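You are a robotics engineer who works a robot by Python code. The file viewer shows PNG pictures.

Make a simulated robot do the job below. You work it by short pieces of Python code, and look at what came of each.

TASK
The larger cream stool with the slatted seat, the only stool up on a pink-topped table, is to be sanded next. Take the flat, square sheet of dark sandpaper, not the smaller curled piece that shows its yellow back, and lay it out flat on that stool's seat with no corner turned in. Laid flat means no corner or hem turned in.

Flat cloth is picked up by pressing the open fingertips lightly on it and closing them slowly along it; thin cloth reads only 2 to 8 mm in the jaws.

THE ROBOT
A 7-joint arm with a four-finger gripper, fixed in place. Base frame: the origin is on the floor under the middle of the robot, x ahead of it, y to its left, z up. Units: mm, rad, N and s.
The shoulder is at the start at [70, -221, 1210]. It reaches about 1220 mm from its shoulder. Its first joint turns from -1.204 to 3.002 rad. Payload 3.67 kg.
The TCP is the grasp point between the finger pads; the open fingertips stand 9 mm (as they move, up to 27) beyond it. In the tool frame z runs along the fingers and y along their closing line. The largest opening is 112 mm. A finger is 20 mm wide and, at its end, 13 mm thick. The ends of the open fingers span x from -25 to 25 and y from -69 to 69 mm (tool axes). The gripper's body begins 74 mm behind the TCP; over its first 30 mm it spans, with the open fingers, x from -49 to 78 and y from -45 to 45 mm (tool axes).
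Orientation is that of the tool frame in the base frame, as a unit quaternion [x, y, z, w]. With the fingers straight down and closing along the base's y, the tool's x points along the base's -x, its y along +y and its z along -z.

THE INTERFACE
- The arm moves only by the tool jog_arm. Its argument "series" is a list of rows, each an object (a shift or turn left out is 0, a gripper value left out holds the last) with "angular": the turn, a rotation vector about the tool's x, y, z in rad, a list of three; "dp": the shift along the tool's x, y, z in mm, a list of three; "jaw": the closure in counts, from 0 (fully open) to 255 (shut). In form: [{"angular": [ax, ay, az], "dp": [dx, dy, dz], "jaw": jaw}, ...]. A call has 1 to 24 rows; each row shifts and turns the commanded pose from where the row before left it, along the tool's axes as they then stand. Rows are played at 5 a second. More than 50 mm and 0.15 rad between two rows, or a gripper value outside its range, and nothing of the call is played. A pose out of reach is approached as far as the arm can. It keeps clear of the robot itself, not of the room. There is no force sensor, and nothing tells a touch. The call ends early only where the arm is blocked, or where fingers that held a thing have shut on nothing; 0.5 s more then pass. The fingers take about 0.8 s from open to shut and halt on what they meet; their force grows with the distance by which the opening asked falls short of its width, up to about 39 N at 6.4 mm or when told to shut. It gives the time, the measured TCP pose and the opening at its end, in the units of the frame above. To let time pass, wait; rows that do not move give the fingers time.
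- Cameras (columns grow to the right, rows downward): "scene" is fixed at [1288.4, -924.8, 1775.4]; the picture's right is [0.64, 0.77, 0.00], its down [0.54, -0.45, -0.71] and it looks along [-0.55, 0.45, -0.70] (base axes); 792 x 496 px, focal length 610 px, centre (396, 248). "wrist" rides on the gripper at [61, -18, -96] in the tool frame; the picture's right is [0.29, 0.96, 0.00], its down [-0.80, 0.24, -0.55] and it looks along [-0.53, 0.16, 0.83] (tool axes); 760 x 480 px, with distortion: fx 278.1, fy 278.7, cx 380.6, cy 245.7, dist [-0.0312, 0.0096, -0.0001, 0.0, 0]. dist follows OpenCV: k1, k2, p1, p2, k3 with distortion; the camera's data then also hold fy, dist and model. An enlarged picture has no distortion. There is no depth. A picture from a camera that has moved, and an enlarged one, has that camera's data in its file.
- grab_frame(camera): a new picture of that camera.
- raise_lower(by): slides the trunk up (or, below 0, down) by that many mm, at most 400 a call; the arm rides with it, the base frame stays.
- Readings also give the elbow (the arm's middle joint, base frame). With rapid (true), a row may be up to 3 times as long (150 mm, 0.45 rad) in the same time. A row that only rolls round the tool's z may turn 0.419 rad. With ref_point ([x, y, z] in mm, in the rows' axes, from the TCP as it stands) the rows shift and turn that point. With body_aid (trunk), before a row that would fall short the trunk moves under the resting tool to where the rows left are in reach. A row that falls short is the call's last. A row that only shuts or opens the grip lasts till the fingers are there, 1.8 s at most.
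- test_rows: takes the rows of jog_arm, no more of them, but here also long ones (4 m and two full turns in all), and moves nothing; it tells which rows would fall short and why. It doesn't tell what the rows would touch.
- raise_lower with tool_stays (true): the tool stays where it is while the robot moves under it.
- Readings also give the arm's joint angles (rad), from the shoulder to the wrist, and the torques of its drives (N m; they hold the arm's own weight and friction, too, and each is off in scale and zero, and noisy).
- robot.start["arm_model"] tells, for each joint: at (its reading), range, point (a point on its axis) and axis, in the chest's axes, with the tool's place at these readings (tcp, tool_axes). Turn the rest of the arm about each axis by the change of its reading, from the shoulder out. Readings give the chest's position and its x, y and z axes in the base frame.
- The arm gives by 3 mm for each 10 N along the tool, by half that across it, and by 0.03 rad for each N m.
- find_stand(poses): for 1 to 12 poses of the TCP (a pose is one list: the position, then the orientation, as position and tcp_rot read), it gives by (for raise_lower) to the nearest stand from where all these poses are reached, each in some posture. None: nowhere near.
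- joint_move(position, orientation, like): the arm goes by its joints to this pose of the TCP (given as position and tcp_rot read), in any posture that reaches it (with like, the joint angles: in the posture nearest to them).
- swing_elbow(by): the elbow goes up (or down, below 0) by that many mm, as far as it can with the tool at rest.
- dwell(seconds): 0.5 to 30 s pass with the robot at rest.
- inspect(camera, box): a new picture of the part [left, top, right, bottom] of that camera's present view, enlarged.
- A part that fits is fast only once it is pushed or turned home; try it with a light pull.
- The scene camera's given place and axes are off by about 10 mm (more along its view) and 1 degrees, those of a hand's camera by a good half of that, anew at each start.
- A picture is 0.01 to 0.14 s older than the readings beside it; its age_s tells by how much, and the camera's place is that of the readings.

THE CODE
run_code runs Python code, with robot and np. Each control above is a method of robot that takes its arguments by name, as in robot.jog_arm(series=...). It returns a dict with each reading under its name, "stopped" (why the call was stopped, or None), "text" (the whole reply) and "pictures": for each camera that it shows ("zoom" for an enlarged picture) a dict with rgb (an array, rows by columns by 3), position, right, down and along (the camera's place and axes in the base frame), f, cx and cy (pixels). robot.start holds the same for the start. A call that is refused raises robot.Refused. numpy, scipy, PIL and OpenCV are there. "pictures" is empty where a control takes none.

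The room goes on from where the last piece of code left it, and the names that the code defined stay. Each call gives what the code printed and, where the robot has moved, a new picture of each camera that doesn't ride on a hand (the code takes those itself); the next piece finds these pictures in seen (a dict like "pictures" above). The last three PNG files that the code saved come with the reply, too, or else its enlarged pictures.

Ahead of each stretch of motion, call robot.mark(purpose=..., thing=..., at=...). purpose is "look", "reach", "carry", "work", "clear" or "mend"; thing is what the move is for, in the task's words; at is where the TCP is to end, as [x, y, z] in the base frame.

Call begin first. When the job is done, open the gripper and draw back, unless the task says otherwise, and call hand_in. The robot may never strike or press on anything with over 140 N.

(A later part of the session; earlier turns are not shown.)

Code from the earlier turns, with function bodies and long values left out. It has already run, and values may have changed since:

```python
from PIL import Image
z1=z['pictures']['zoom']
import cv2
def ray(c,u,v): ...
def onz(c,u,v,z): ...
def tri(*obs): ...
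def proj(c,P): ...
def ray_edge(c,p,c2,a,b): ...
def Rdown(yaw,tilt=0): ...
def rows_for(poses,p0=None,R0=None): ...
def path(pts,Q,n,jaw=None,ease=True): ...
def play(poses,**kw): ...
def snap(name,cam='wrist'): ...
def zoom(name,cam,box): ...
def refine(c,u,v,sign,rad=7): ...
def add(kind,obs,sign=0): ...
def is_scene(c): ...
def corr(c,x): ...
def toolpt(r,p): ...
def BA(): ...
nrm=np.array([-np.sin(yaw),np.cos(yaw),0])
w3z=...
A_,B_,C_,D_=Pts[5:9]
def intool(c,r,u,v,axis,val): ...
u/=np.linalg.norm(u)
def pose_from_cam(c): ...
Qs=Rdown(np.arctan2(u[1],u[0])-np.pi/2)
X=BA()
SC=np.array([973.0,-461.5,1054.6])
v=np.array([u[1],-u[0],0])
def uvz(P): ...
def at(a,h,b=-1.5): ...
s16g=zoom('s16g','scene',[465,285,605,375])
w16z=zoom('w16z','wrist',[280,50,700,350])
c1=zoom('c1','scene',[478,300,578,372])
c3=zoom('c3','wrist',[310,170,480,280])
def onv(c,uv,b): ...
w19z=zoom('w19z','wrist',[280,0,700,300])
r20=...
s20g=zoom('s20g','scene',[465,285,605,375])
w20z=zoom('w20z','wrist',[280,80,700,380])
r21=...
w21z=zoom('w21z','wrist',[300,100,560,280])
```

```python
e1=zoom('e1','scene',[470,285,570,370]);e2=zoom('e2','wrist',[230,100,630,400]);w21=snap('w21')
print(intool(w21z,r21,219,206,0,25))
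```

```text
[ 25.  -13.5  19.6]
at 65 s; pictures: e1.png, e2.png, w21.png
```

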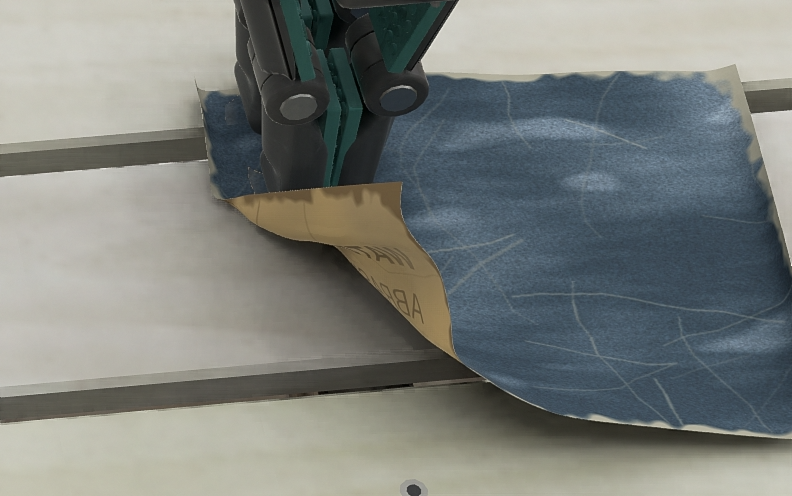

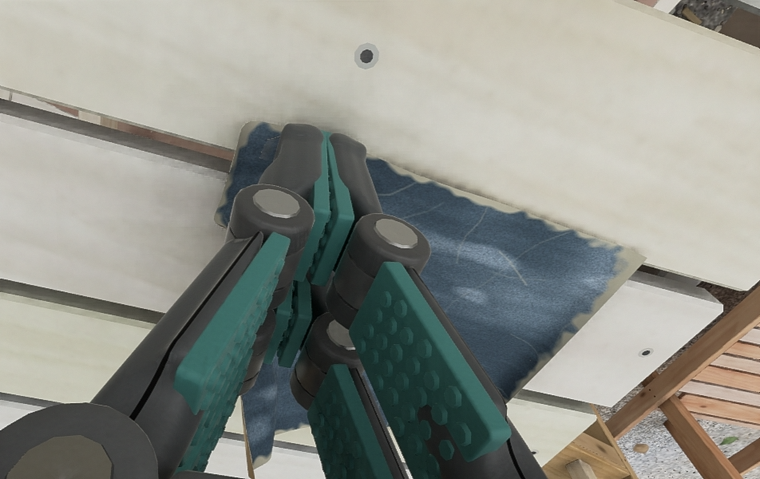

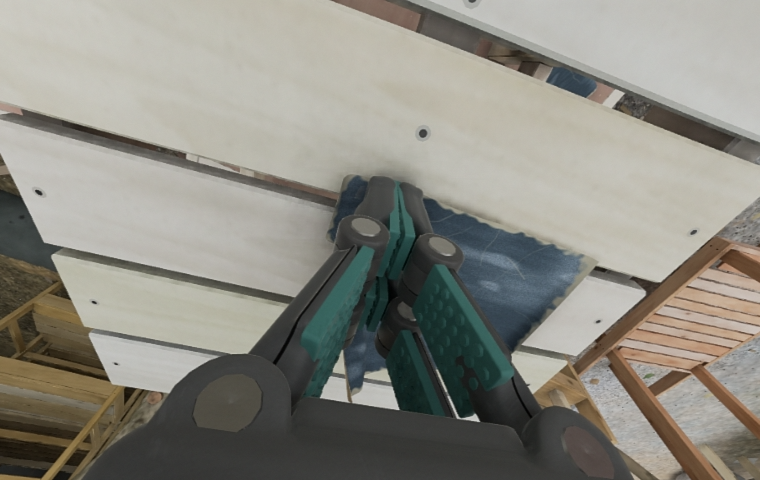

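```python
def rect(c,O,eu,ev,z,ur,vr,s=5):
    cc=corr(c,X);U,V=np.meshgrid(np.arange(ur[0],ur[1],1/s),np.arange(vr[0],vr[1],1/s))
    P=np.array([O[0],O[1],z])+U[...,None]*eu+V[...,None]*ev-cc['position']
    zz=P@cc['along'];mx=cc['cx']+cc['f']*(P@cc['right'])/zz;my=cc['cy']+cc.get('fy',cc['f'])*(P@cc['down'])/zz
    im=cv2.remap(c['rgb'],mx.astype(np.float32),my.astype(np.float32),cv2.INTER_CUBIC)
    im=np.clip((im.astype(float)-25)*1.9,0,255).astype(np.uint8)
    for k in range(0,im.shape[1],10*s): cv2.line(im,(k,0),(k,12),(255,0,0),1)
    return im
ev0=np.array([nrm[1],-nrm[0],0]);O0=(C_+D_)/2
i0=rect(z1,O0,nrm,ev0,655.5,(-10,160),(-70,70));i1=rect(w16z,SC,u,v,1055.6,(-42,128),(-70,70))
i2=rect(w3z,O0,nrm,ev0,655.5,(-10,160),(-70,70));i3=rect(s20g,SC,u,v,1056,(-46,124),(-70,70))
Image.fromarray(np.vstack([i0,i1])).save('cmp.png');Image.fromarray(np.vstack([i2,i3])).save('cmp2.png')
```

```text
at 65 s; pictures: cmp.png, cmp2.png
```

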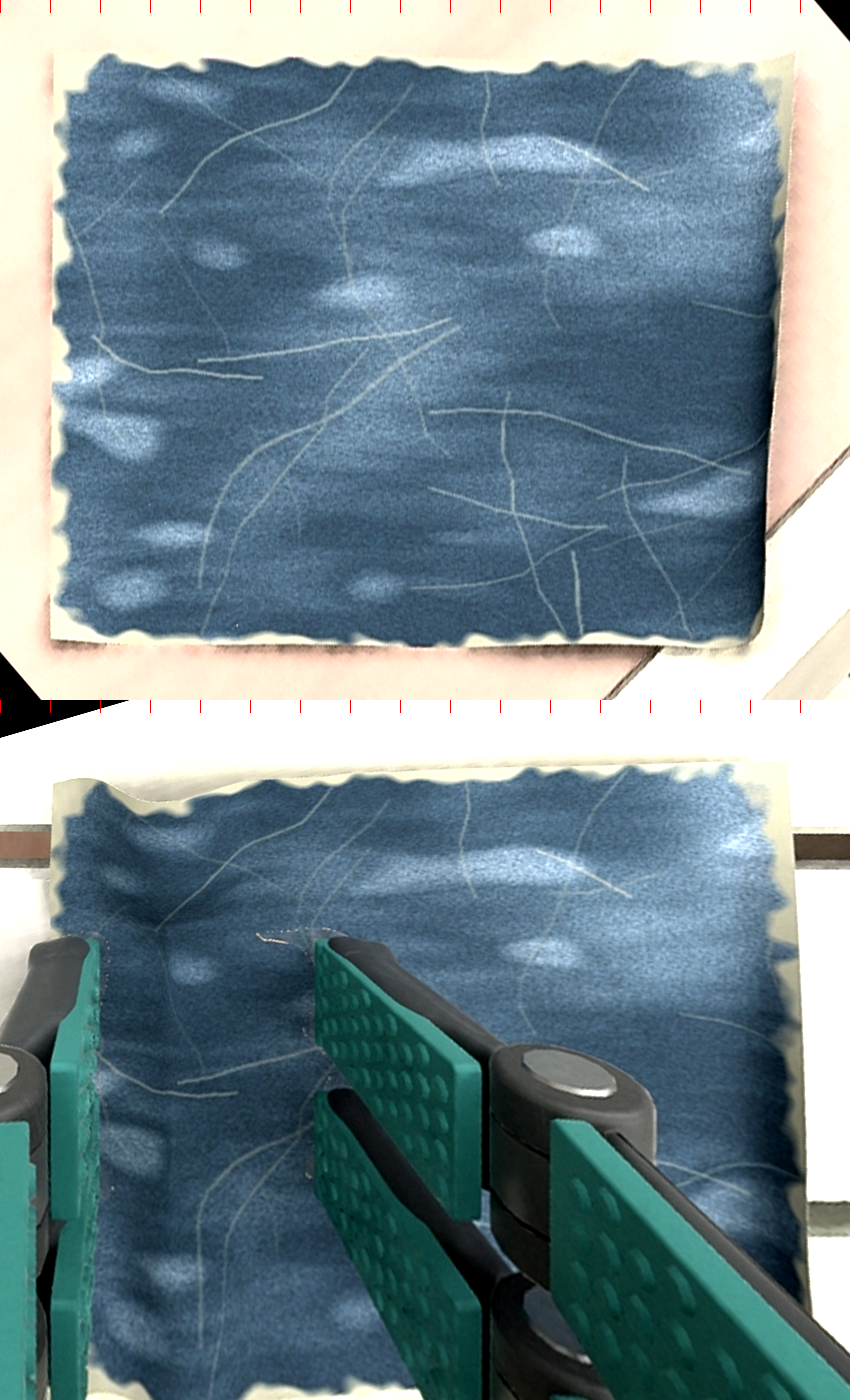

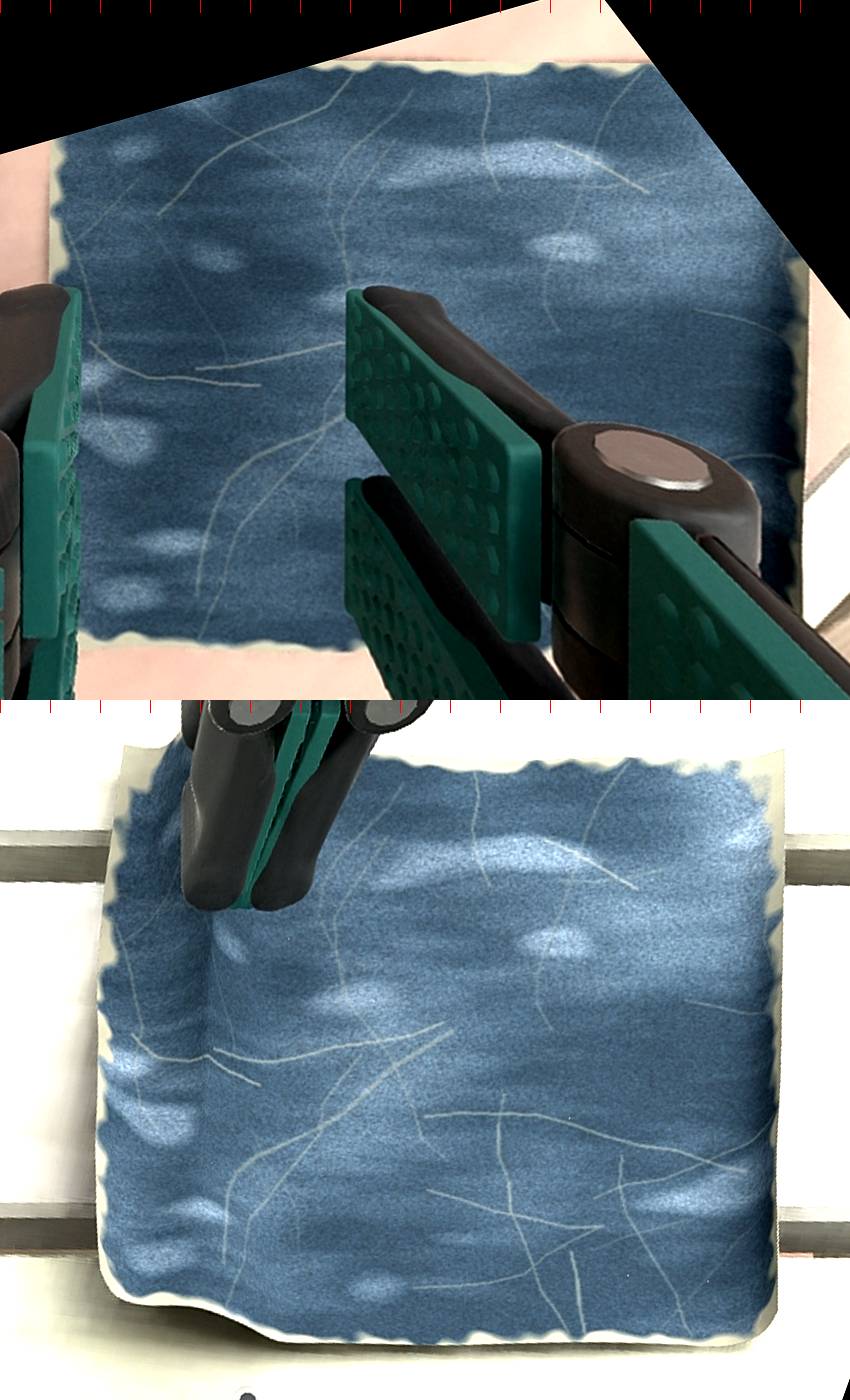

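```python
t=tri((corr(e1,X),402,182),(corr(w21,X),352,402));print('corner',uvz(t[0]),t[1])
r22=play([(at(a,h,-38),Qs,j) for a,h,j in ((0,20.5,255),(-2,21,246),(-4,21.4,237),(-6,21.7,228),(-8,21.9,219))])
s22g=zoom('s22g','scene',[465,275,615,375]);w22z=zoom('w22z','wrist',[260,140,620,380]);print(uvz(r22['position']))
```

```text
corner [ 3.7 24.3 60.2] [0.4, 0.4]
stopped None cmd [ 937.  -447.  1076.5] pos [939.5, -445.6, 1084.3] roterr [ 0.003 -0.009 -0.006] open 15.6
  q [2.075, 0.141, -0.269, 1.072, 0.204, -1.009, 0.232] tau [46.38, -4.84, -1.92, -11.04, 0.06, 0.1, -0.74] chest [-0.1, 0.3, 1309.6]
[ -5.4 -36.7  29.7]
at 67 s; pictures: scene, s22g.png, w22z.png
```

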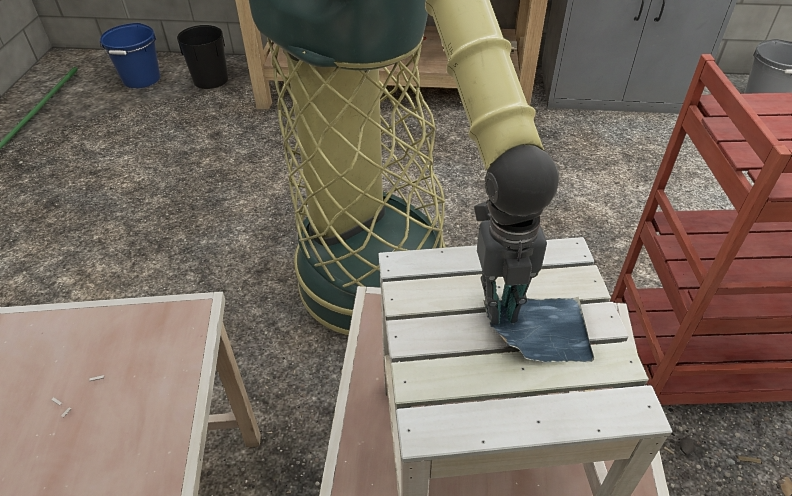

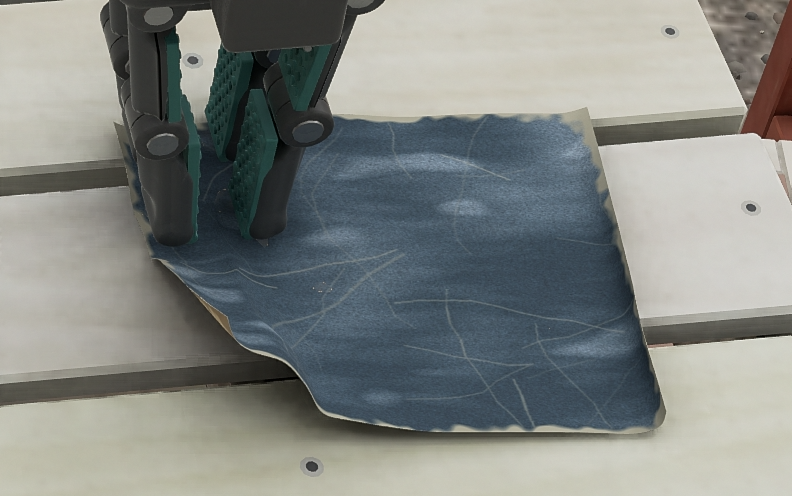

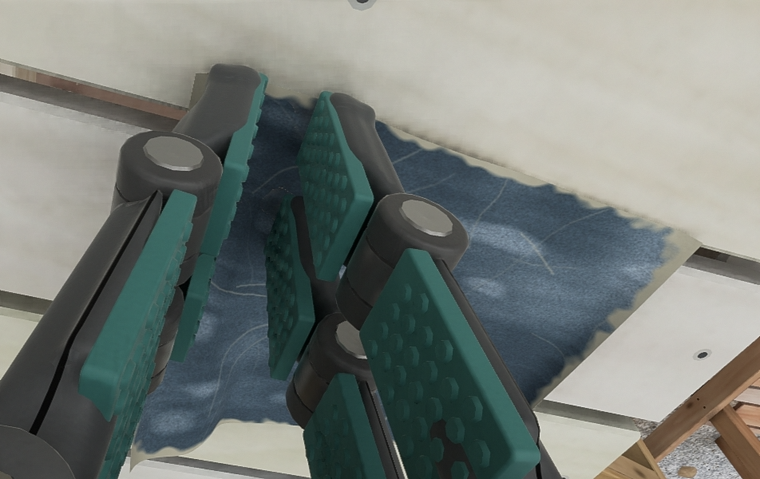

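```python
robot.mark(purpose="clear",thing="flat sheet of dark sandpaper",at=[float(t) for t in at(-7,58,-38)])
r23=play([(at(a,h,-38),Qs,None) for a,h in ((-7,25),(-7,28.5),(-7,32),(-7,39),(-7,48),(-7,55),(-7,58))])
s23g=zoom('s23g','scene',[465,285,605,375]);w23z=zoom('w23z','wrist',[260,120,620,360]);print(uvz(r23['position']))
Image.fromarray(np.vstack([rect(s22g,SC,u,v,1056,(-42,128),(-70,70)),rect(s23g,SC,u,v,1056,(-42,128),(-70,70))])).save('cmp3.png')
```

```text
stopped None cmd [ 937.5 -446.2 1112.6] pos [938.6, -447.6, 1113.0] roterr [ 0.001 -0.004 -0.004] open 16.0
  q [2.11, 0.136, -0.276, 1.073, 0.195, -1.044, 0.237] tau [53.68, -8.34, -1.11, -16.3, 0.45, 0.21, -0.73] chest [0.1, -1.3, 1310.5]
[ -7.6 -36.3  58.4]
at 69 s; pictures: scene, s23g.png, w23z.png, cmp3.png
```

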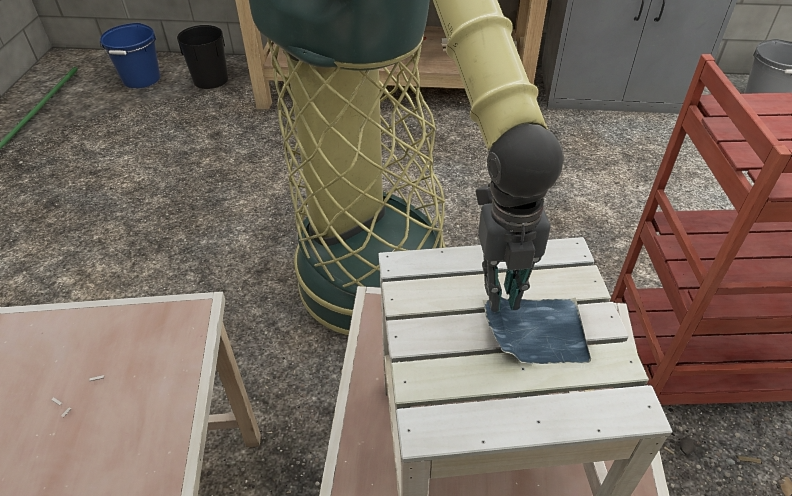

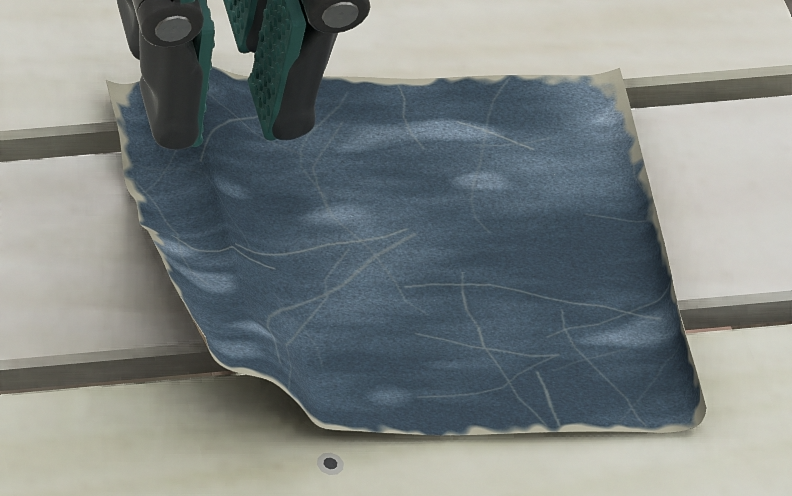

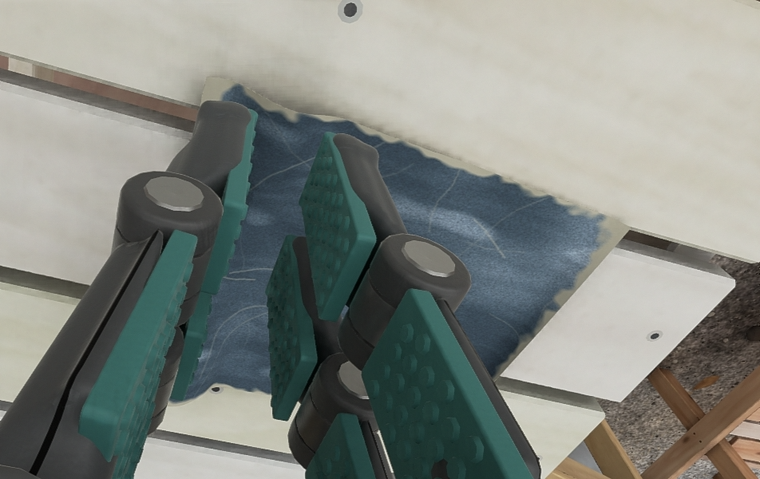

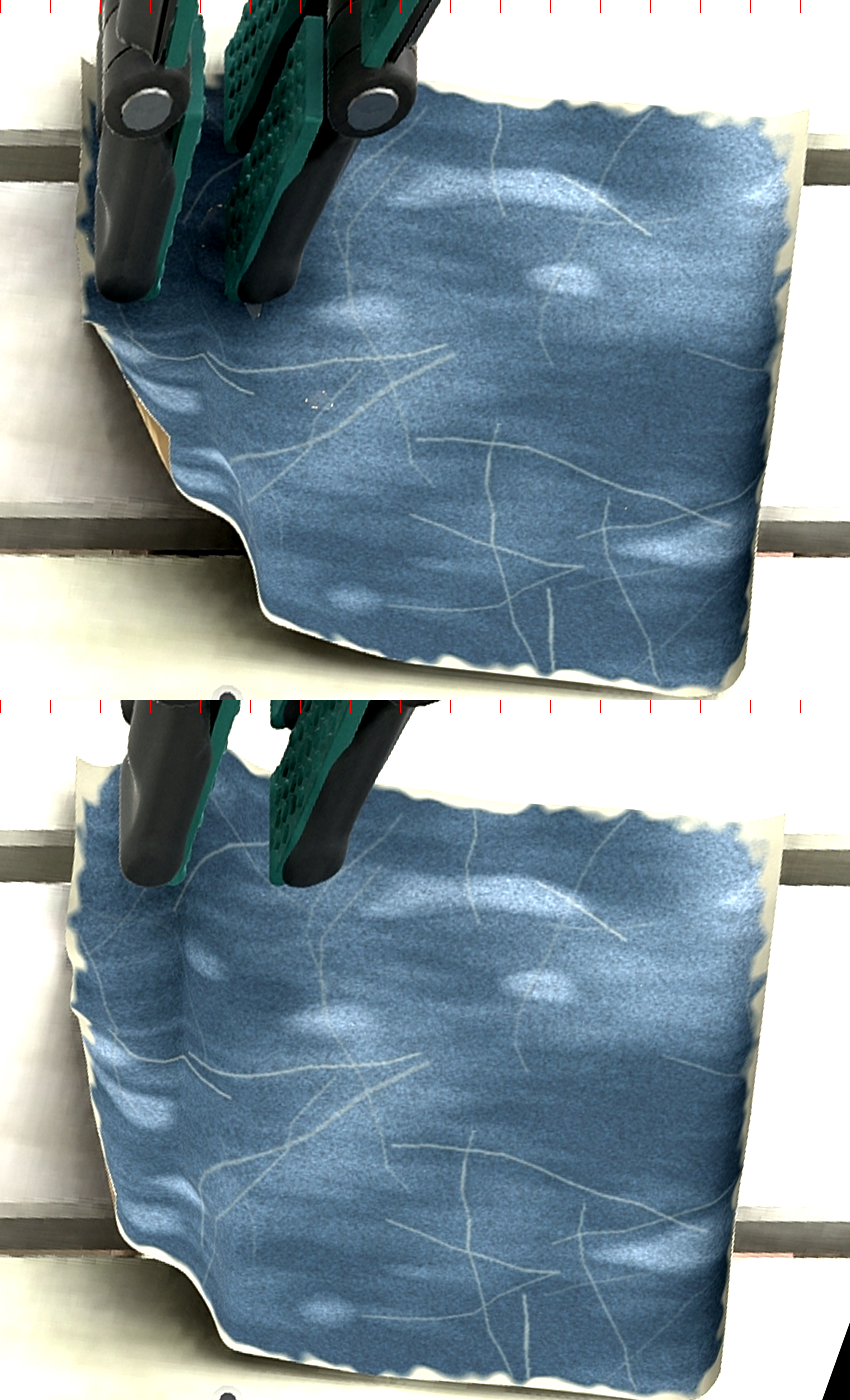

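```python
def enh(c,name,lo=20,g=2.4):
    Image.fromarray(np.clip((c['rgb'].astype(float)-lo)*g,0,255).astype(np.uint8)).save(name+'.png')
f1=zoom('f1','wrist',[330,195,430,315]);enh(f1,'f1')
f2=zoom('f2','scene',[475,300,545,368]);enh(f2,'f2')
Image.fromarray(np.vstack([np.hstack([rect(z1,O0,nrm,ev0,655.5,(-5,70),(-45,55),6),rect(w16z,SC,u,v,1055.6,(-37,38),(-45,55),6),rect(s16g,SC,u,v,1055.6,(-37,38),(-45,55),6)]),
 np.hstack([rect(w19z,SC,u,v,1055.6,(-37,38),(-45,55),6),rect(c3,SC,u,v,1058,(-32,43),(-45,55),6),rect(c1,SC,u,v,1058,(-32,43),(-45,55),6)])])).save('cmp4.png')
```

```text
at 69 s; pictures: f1.png, f2.png, cmp4.png
```

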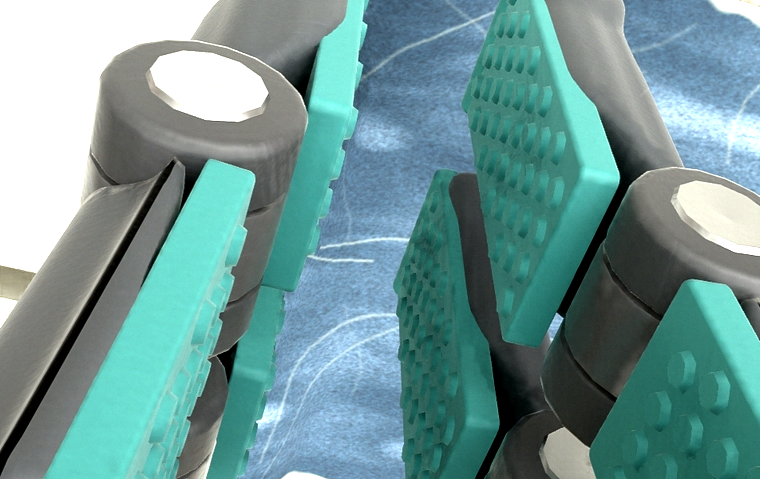

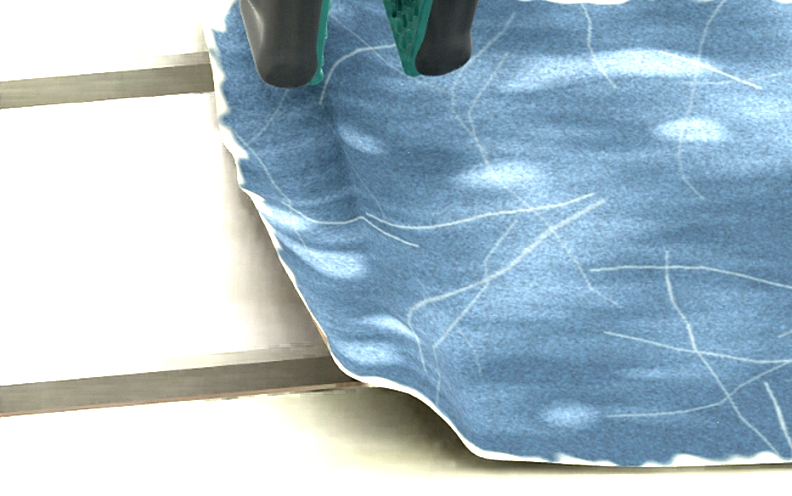

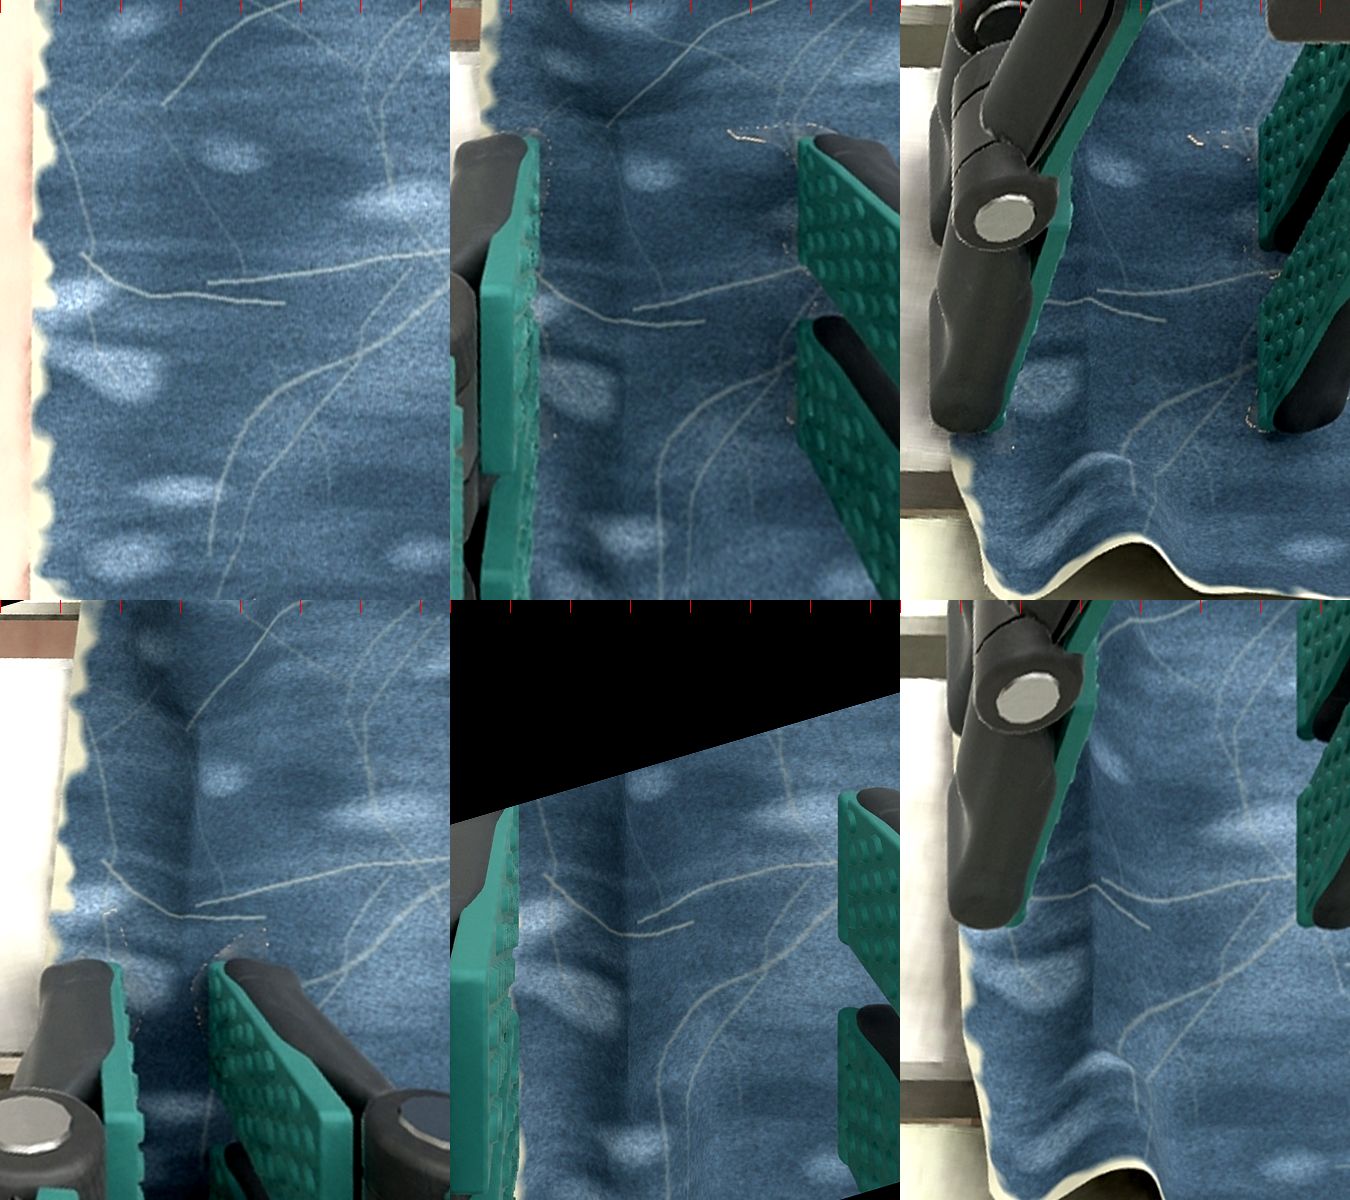

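```python
for n,a,b in (('s1 end',(417,245),(372,261)),('s2 start',(367,214),(320,248))):
    t=tri((corr(f2,X),*a),(corr(f1,X),*b));print(n,uvz(t[0]),t[1])
robot.mark(purpose="mend",thing="flat sheet of dark sandpaper: draw out the pucker left by the pinch",at=[float(t) for t in at(2,25,-1.5)])
r24=play([(at(a,h,b),Qs,j) for a,h,b,j in ((-6.5,58,-32,228),(-6,57,-20,237),(-6,53,-9,237),(-6.3,47,-3.5,237),(-6.5,41,-1.5,237),(-6.5,36,-1.5,237),(-6.5,32,-1.5,237),(-6.5,28,-1.5,237),(-6.5,24,-1.5,237))])
s24g=zoom('s24g','scene',[465,285,605,375]);w24z=zoom('w24z','wrist',[290,70,650,340]);print(uvz(r24['position']))
```

```text
s1 end [ 3.2 10.   2.2] [0.5, 0.5]
s2 start [-6.6  5.6  8. ] [0.7, 0.7]
stopped None cmd [ 968.1 -466.1 1078.6] pos [970.2, -467.5, 1082.7] roterr [ 0.    -0.006 -0.004] open 8.7
  q [1.995, 0.173, -0.265, 0.897, 0.195, -1.101, 0.239] tau [50.22, -6.43, -0.39, -13.19, 0.38, 0.54, -0.75] chest [-0.8, -0.3, 1309.5]
[-6.5  1.  28.1]
at 71 s; pictures: scene, s24g.png, w24z.png
```

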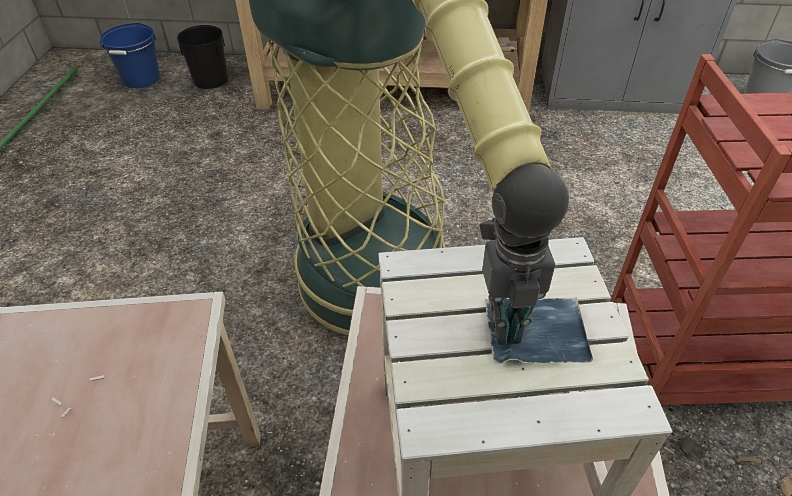

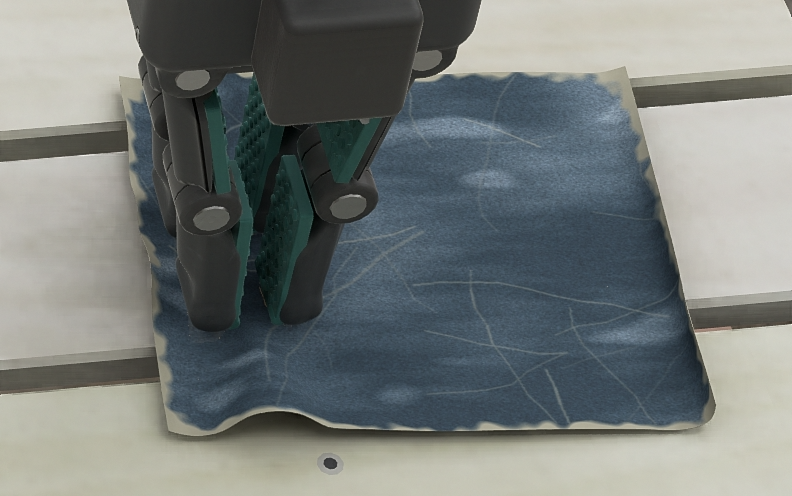

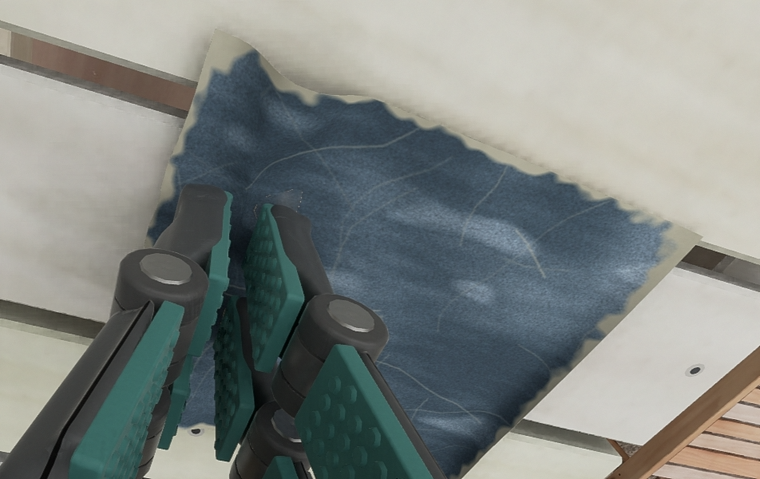

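```python
r25=play([(at(a,h),Qs,j) for a,h,j in ((-6.5,20.5,237),(-6.5,17.5,237),(-4.5,17.5,228),(-2.5,17.5,219),(-0.5,17.5,210))])
s25g=zoom('s25g','scene',[465,285,605,375]);w25z=zoom('w25z','wrist',[290,70,650,340]);print(uvz(r25['position']))
Image.fromarray(np.hstack([rect(z1,O0,nrm,ev0,655.5,(-5,70),(-65,65),6),rect(w25z,SC,u,v,1055.6,(-37,38),(-65,65),6),rect(s25g,SC,u,v,1055.6,(-37,38),(-65,65),6)])).save('cmp5.png')
```

```text
stopped None cmd [ 971.5 -461.1 1072.1] pos [973.3, -461.6, 1084.1] roterr [-0.002 -0.001 -0.001] open 19.6
  q [1.984, 0.166, -0.264, 0.878, 0.194, -1.114, 0.248] tau [41.41, -7.33, 1.8, -8.27, 1.07, 0.27, -0.77] chest [-1.7, 0.7, 1310.4]
[ 0.1  0.3 29.5]
at 72 s; pictures: scene, s25g.png, w25z.png, cmp5.png
```

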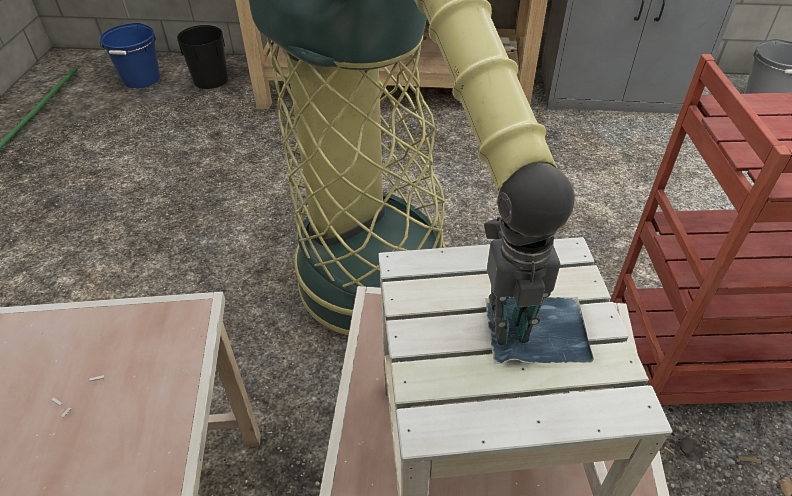

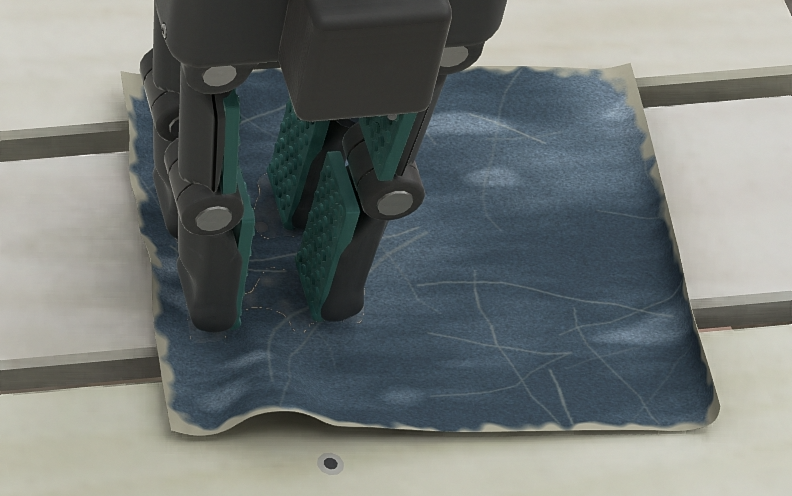

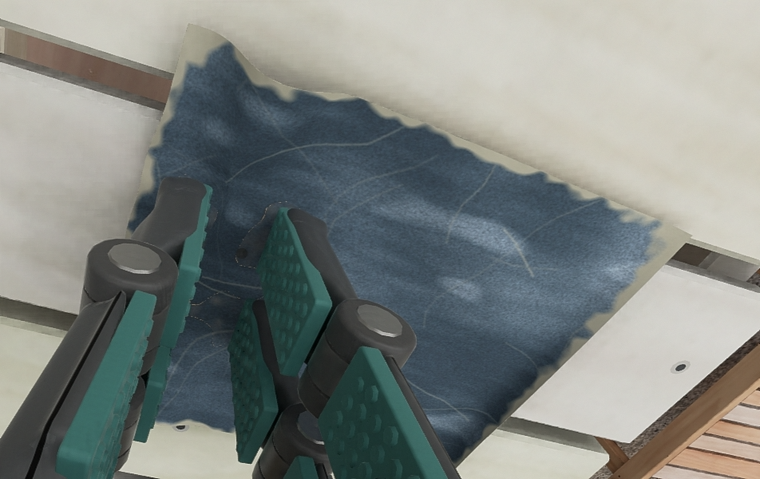

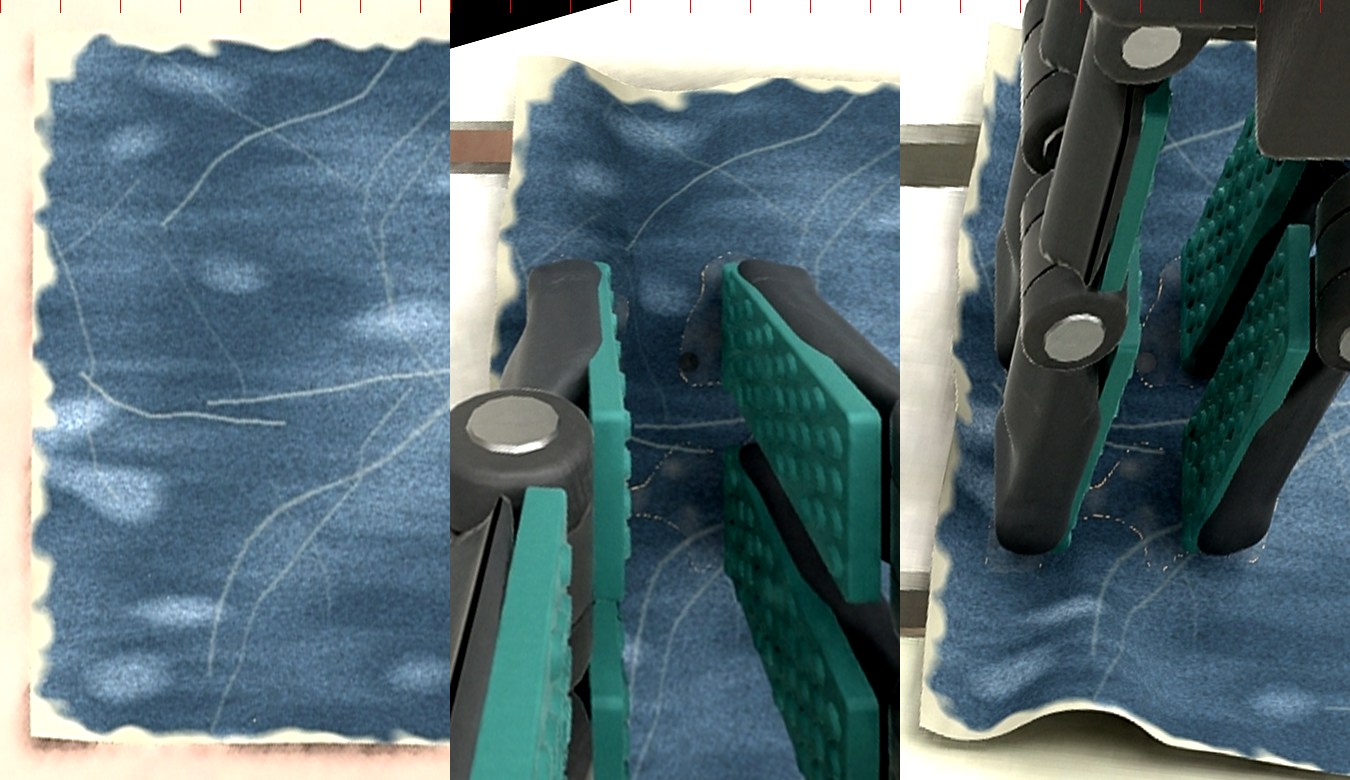

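```python
robot.mark(purpose="clear",thing="flat sheet of dark sandpaper",at=[float(t) for t in at(0,60)])
r26=play([(at(0,h),Qs,j) for h,j in ((22,210),(26,210),(29.5,210),(34,210),(42,190),(51,165),(57,140),(60,120))])
s26g=zoom('s26g','scene',[465,285,605,375]);w26z=zoom('w26z','wrist',[290,60,650,330]);print(uvz(r26['position']))
```

```text
stopped None cmd [ 971.8 -460.7 1114.6] pos [973.9, -462.6, 1114.7] roterr [ 0.002 -0.001 -0.004] open 58.8
  q [2.023, 0.166, -0.267, 0.885, 0.187, -1.147, 0.248] tau [55.69, -7.38, -1.09, -16.56, 0.35, 0.2, -0.72] chest [1.0, -0.2, 1309.0]
[-0.4  1.4 60.1]
at 74 s; pictures: scene, s26g.png, w26z.png
```

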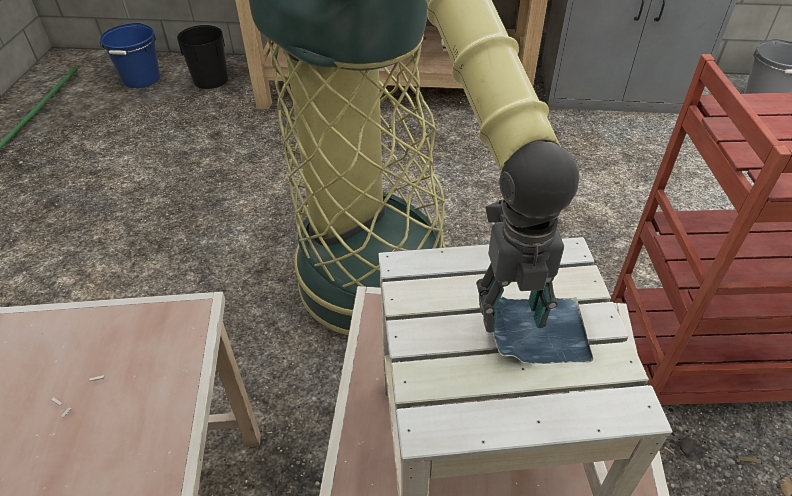

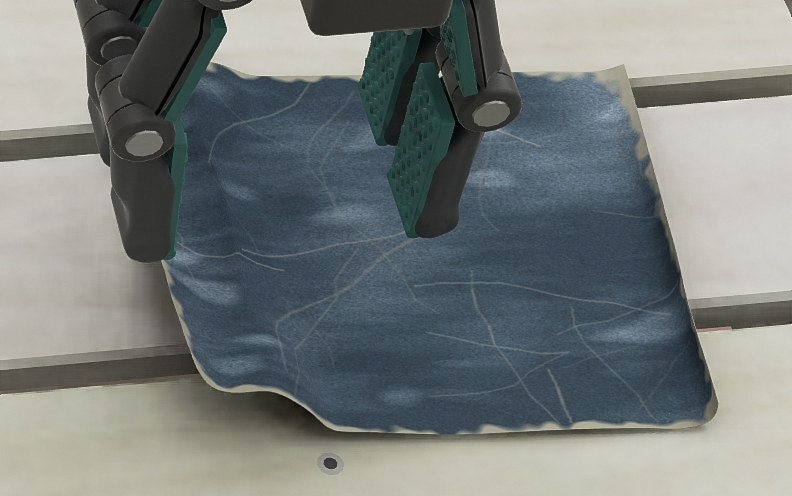

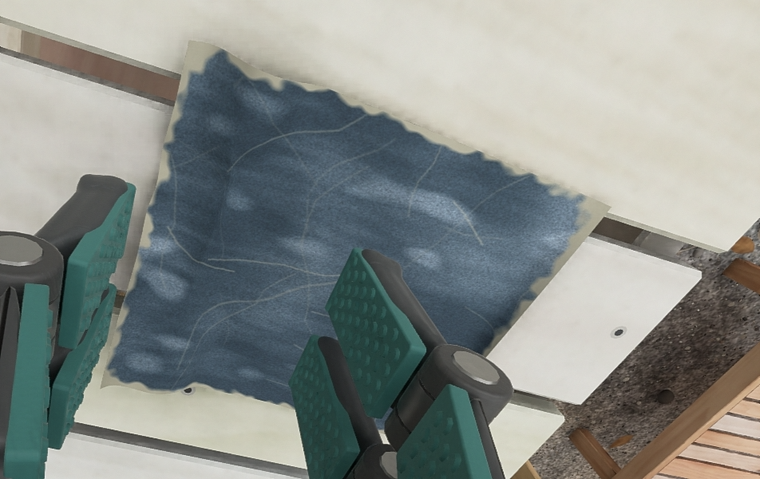

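```python
g1=zoom('g1','scene',[480,295,560,370]);enh(g1,'g1',10,1.5);g2=zoom('g2','wrist',[325,65,475,265]);enh(g2,'g2',10,1.5)
for n,a,b in (('C',(192,358),(101,387)),('edge s31',(298,399),(176,388)),('scr end',(283,367),(181,364)),('s2 start',(243,250),(209,259)),('s1 end',(283,271),(233,271)),('scrD',(209,162),(231,168)),('spotC',(255,340),(170,343)),('spot mid',(222,294),(168,285)),('spot body',(402,397),(254,375)),('edgeD s60',(309,82),(367,115)),('A',(625,65),(611,206))):
    t=tri((corr(s26g,X),*a),(corr(w26z,X),*b));print(n,uvz(t[0]),t[1])
```

```text
C [-30.3  53.2  27.7] [0.4, 0.4]
edge s31 [-3.2 58.6 13.6] [0.2, 0.2]
scr end [-4.  47.7 12.1] [0.3, 0.3]
s2 start [-4.1  5.9  5.7] [0.1, 0.1]
s1 end [ 6.  10.3  0.9] [0.3, 0.3]
scrD [ -5.7 -25.2   4.1] [0.0, 0.0]
spotC [-9.7 39.1 12.6] [0.1, 0.1]
spot mid [-14.2  19.6   6.4] [1.4, 1.4]
spot body [27.1 53.   1.8] [0.6, 0.6]
edgeD s60 [ 28.4 -50.7   2.9] [0.2, 0.2]
A [116.7 -47.3   2.8] [0.3, 0.3]
at 74 s; pictures: g1.png, g2.png
```

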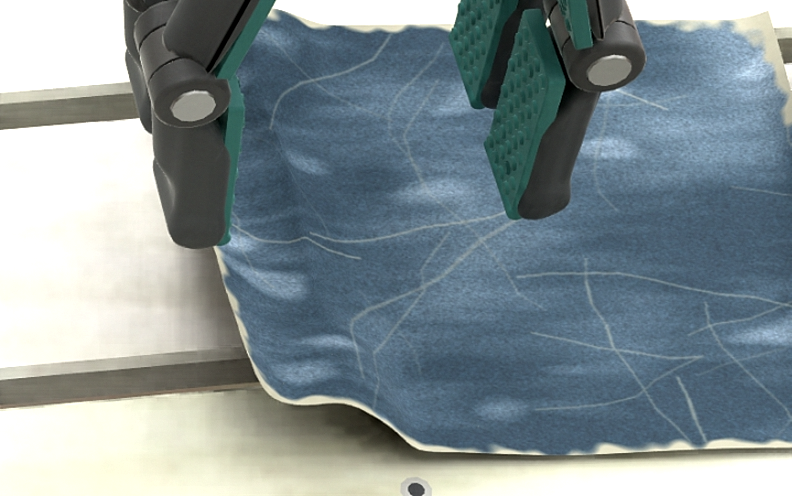

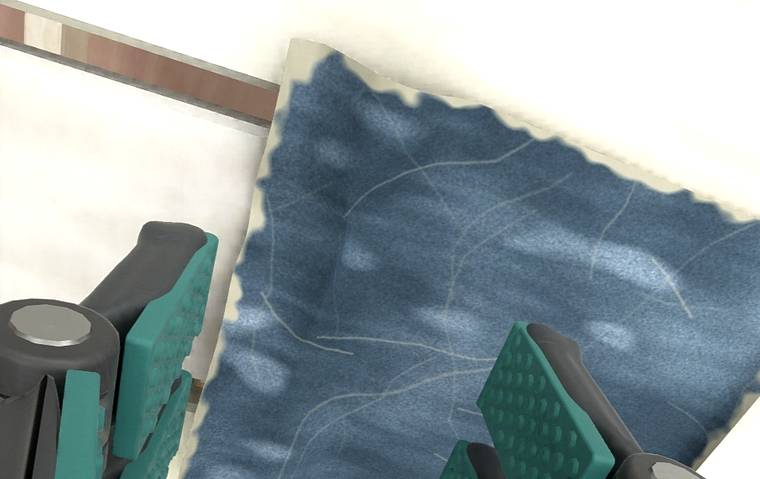

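```python
robot.mark(purpose="mend",thing="flat sheet of dark sandpaper: bend the raised corner down",at=[float(t) for t in at(-6.5,25.5,36)])
r27=play([(at(a,h,b),Qs,j) for a,h,b,j in ((-0.3,61,6,135),(-0.7,61,19,155),(-1,60,30,174),(-1.2,57,35,174),(-2,52,36,174),(-3.2,46,36,174),(-4.3,40,36,174),(-5.3,35,36,174),(-6.2,31,36,174),(-6.5,28,36,174),(-6.5,25.5,36,174))])
s27g=zoom('s27g','scene',[465,285,605,378]);w27z=zoom('w27z','wrist',[290,0,650,330]);print(uvz(r27['position']))
```

```text
stopped None cmd [ 999.3 -486.9 1080.1] pos [1002.0, -487.6, 1083.9] roterr [ 0.002 -0.001 -0.004] open 35.7
  q [1.885, 0.209, -0.253, 0.663, 0.188, -1.227, 0.251] tau [54.47, -7.36, 0.11, -14.9, 0.58, 0.43, -0.7] chest [0.3, -0.4, 1309.3]
[-5.6 38.6 29.3]
at 76 s; pictures: scene, s27g.png, w27z.png
```

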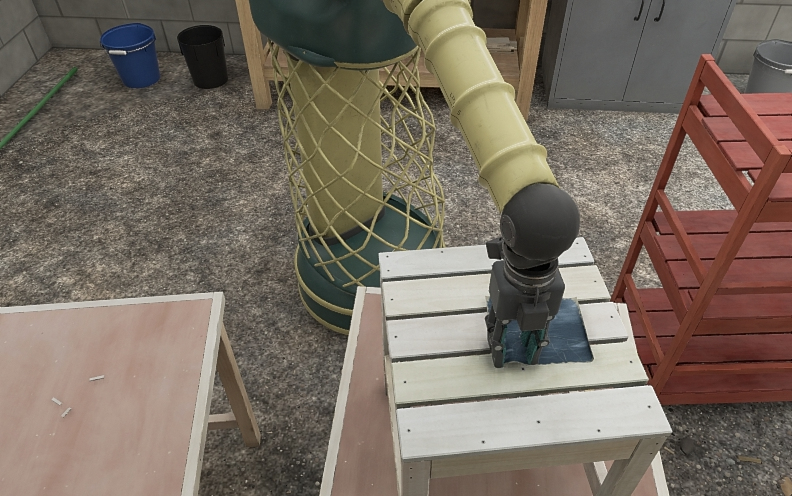

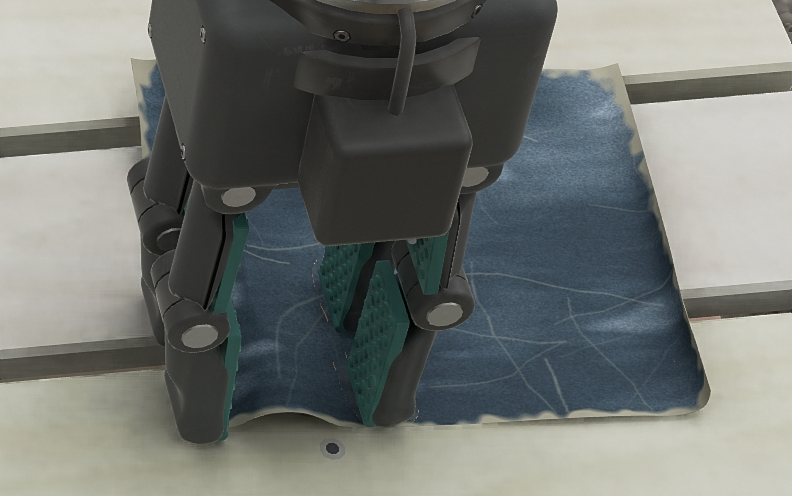

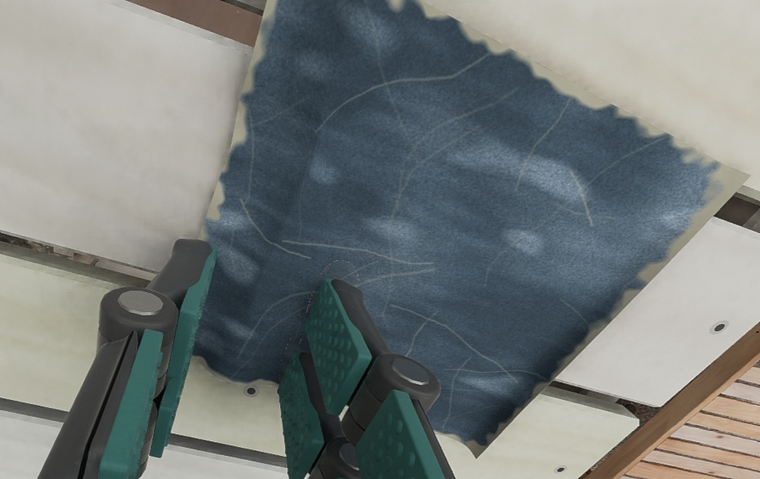

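```python
r28=play([(at(-6.5,25.5,36),Qs,j) for j in (185,197)])
s28g=zoom('s28g','scene',[465,285,605,378]);w28z=zoom('w28z','wrist',[290,0,650,330]);print(uvz(r28['position']))
```

```text
stopped None cmd [ 999.3 -486.9 1080.1] pos [1002.1, -487.1, 1083.9] roterr [-0.001 -0.002 -0.004] open 23.7
  q [1.887, 0.208, -0.253, 0.667, 0.188, -1.225, 0.251] tau [54.23, -5.82, -0.17, -15.7, 0.37, 0.52, -0.77] chest [0.4, -0.3, 1309.2]
[-5.1 38.4 29.3]
at 82 s; pictures: scene, s28g.png, w28z.png
```

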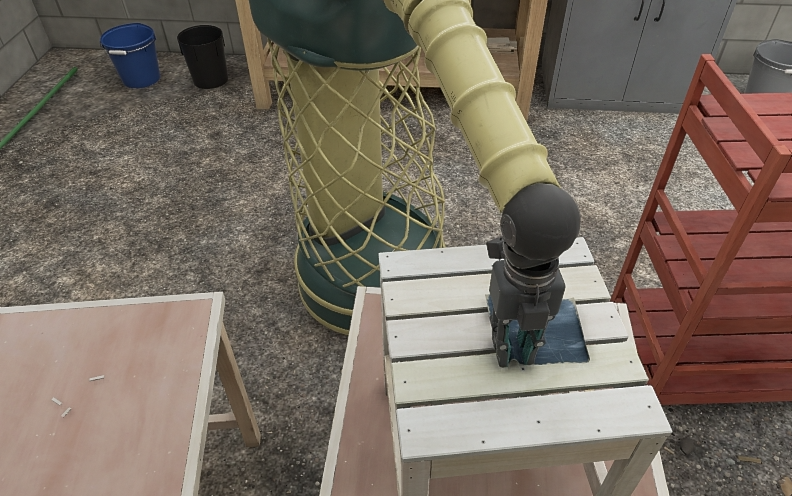

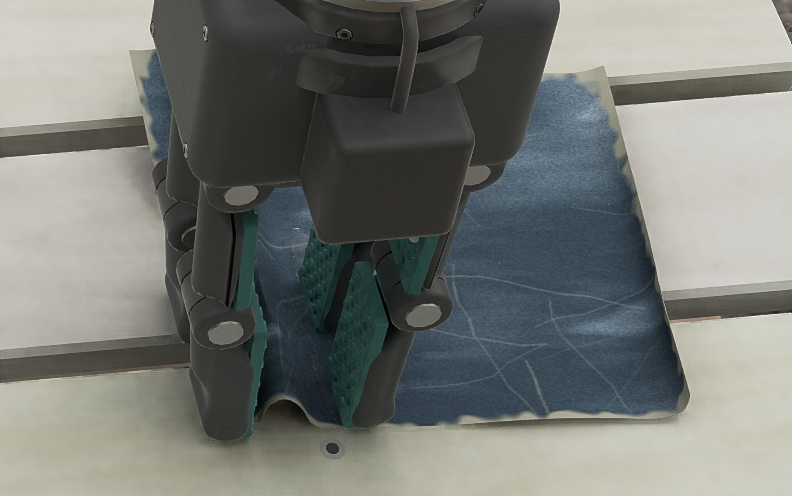

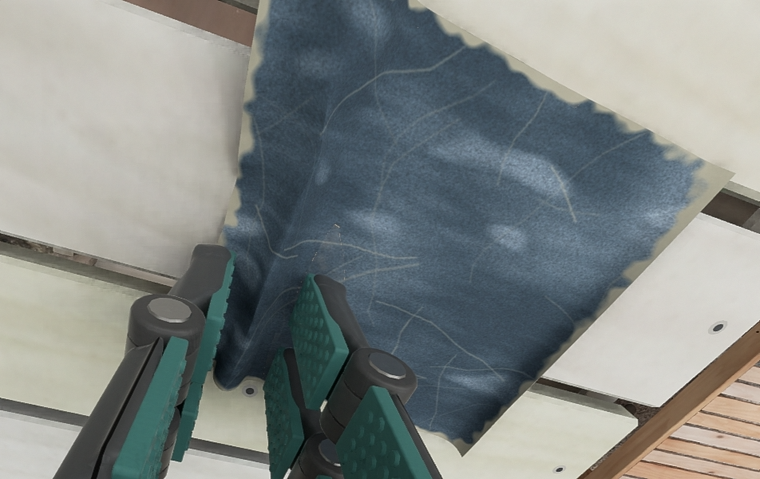

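```python
robot.mark(purpose="clear",thing="flat sheet of dark sandpaper",at=[float(t) for t in at(-4,66,10)])
r29=play([(at(a,h,b),Qs,j) for a,h,b,j in ((-6.5,27.5,36,186),(-6.5,30.5,36,175),(-6.5,36,36,164),(-6.5,44,36,150),(-6,53,33,135),(-5,60,25,120),(-4.3,64,16,110),(-4,66,10,100))])
s29g=zoom('s29g','scene',[465,285,605,375]);w29z=zoom('w29z','wrist',[290,40,650,310]);print(uvz(r29['position']))
```

```text
stopped None cmd [ 979.1 -470.4 1120.6] pos [981.9, -472.5, 1120.1] roterr [ 0.004  0.001 -0.004] open 67.5
  q [2.002, 0.183, -0.262, 0.824, 0.18, -1.183, 0.25] tau [56.22, -7.69, -0.58, -16.69, 0.38, 0.29, -0.66] chest [-0.2, -0.6, 1309.8]
[-4.2 13.5 65.5]
at 84 s; pictures: scene, s29g.png, w29z.png
```

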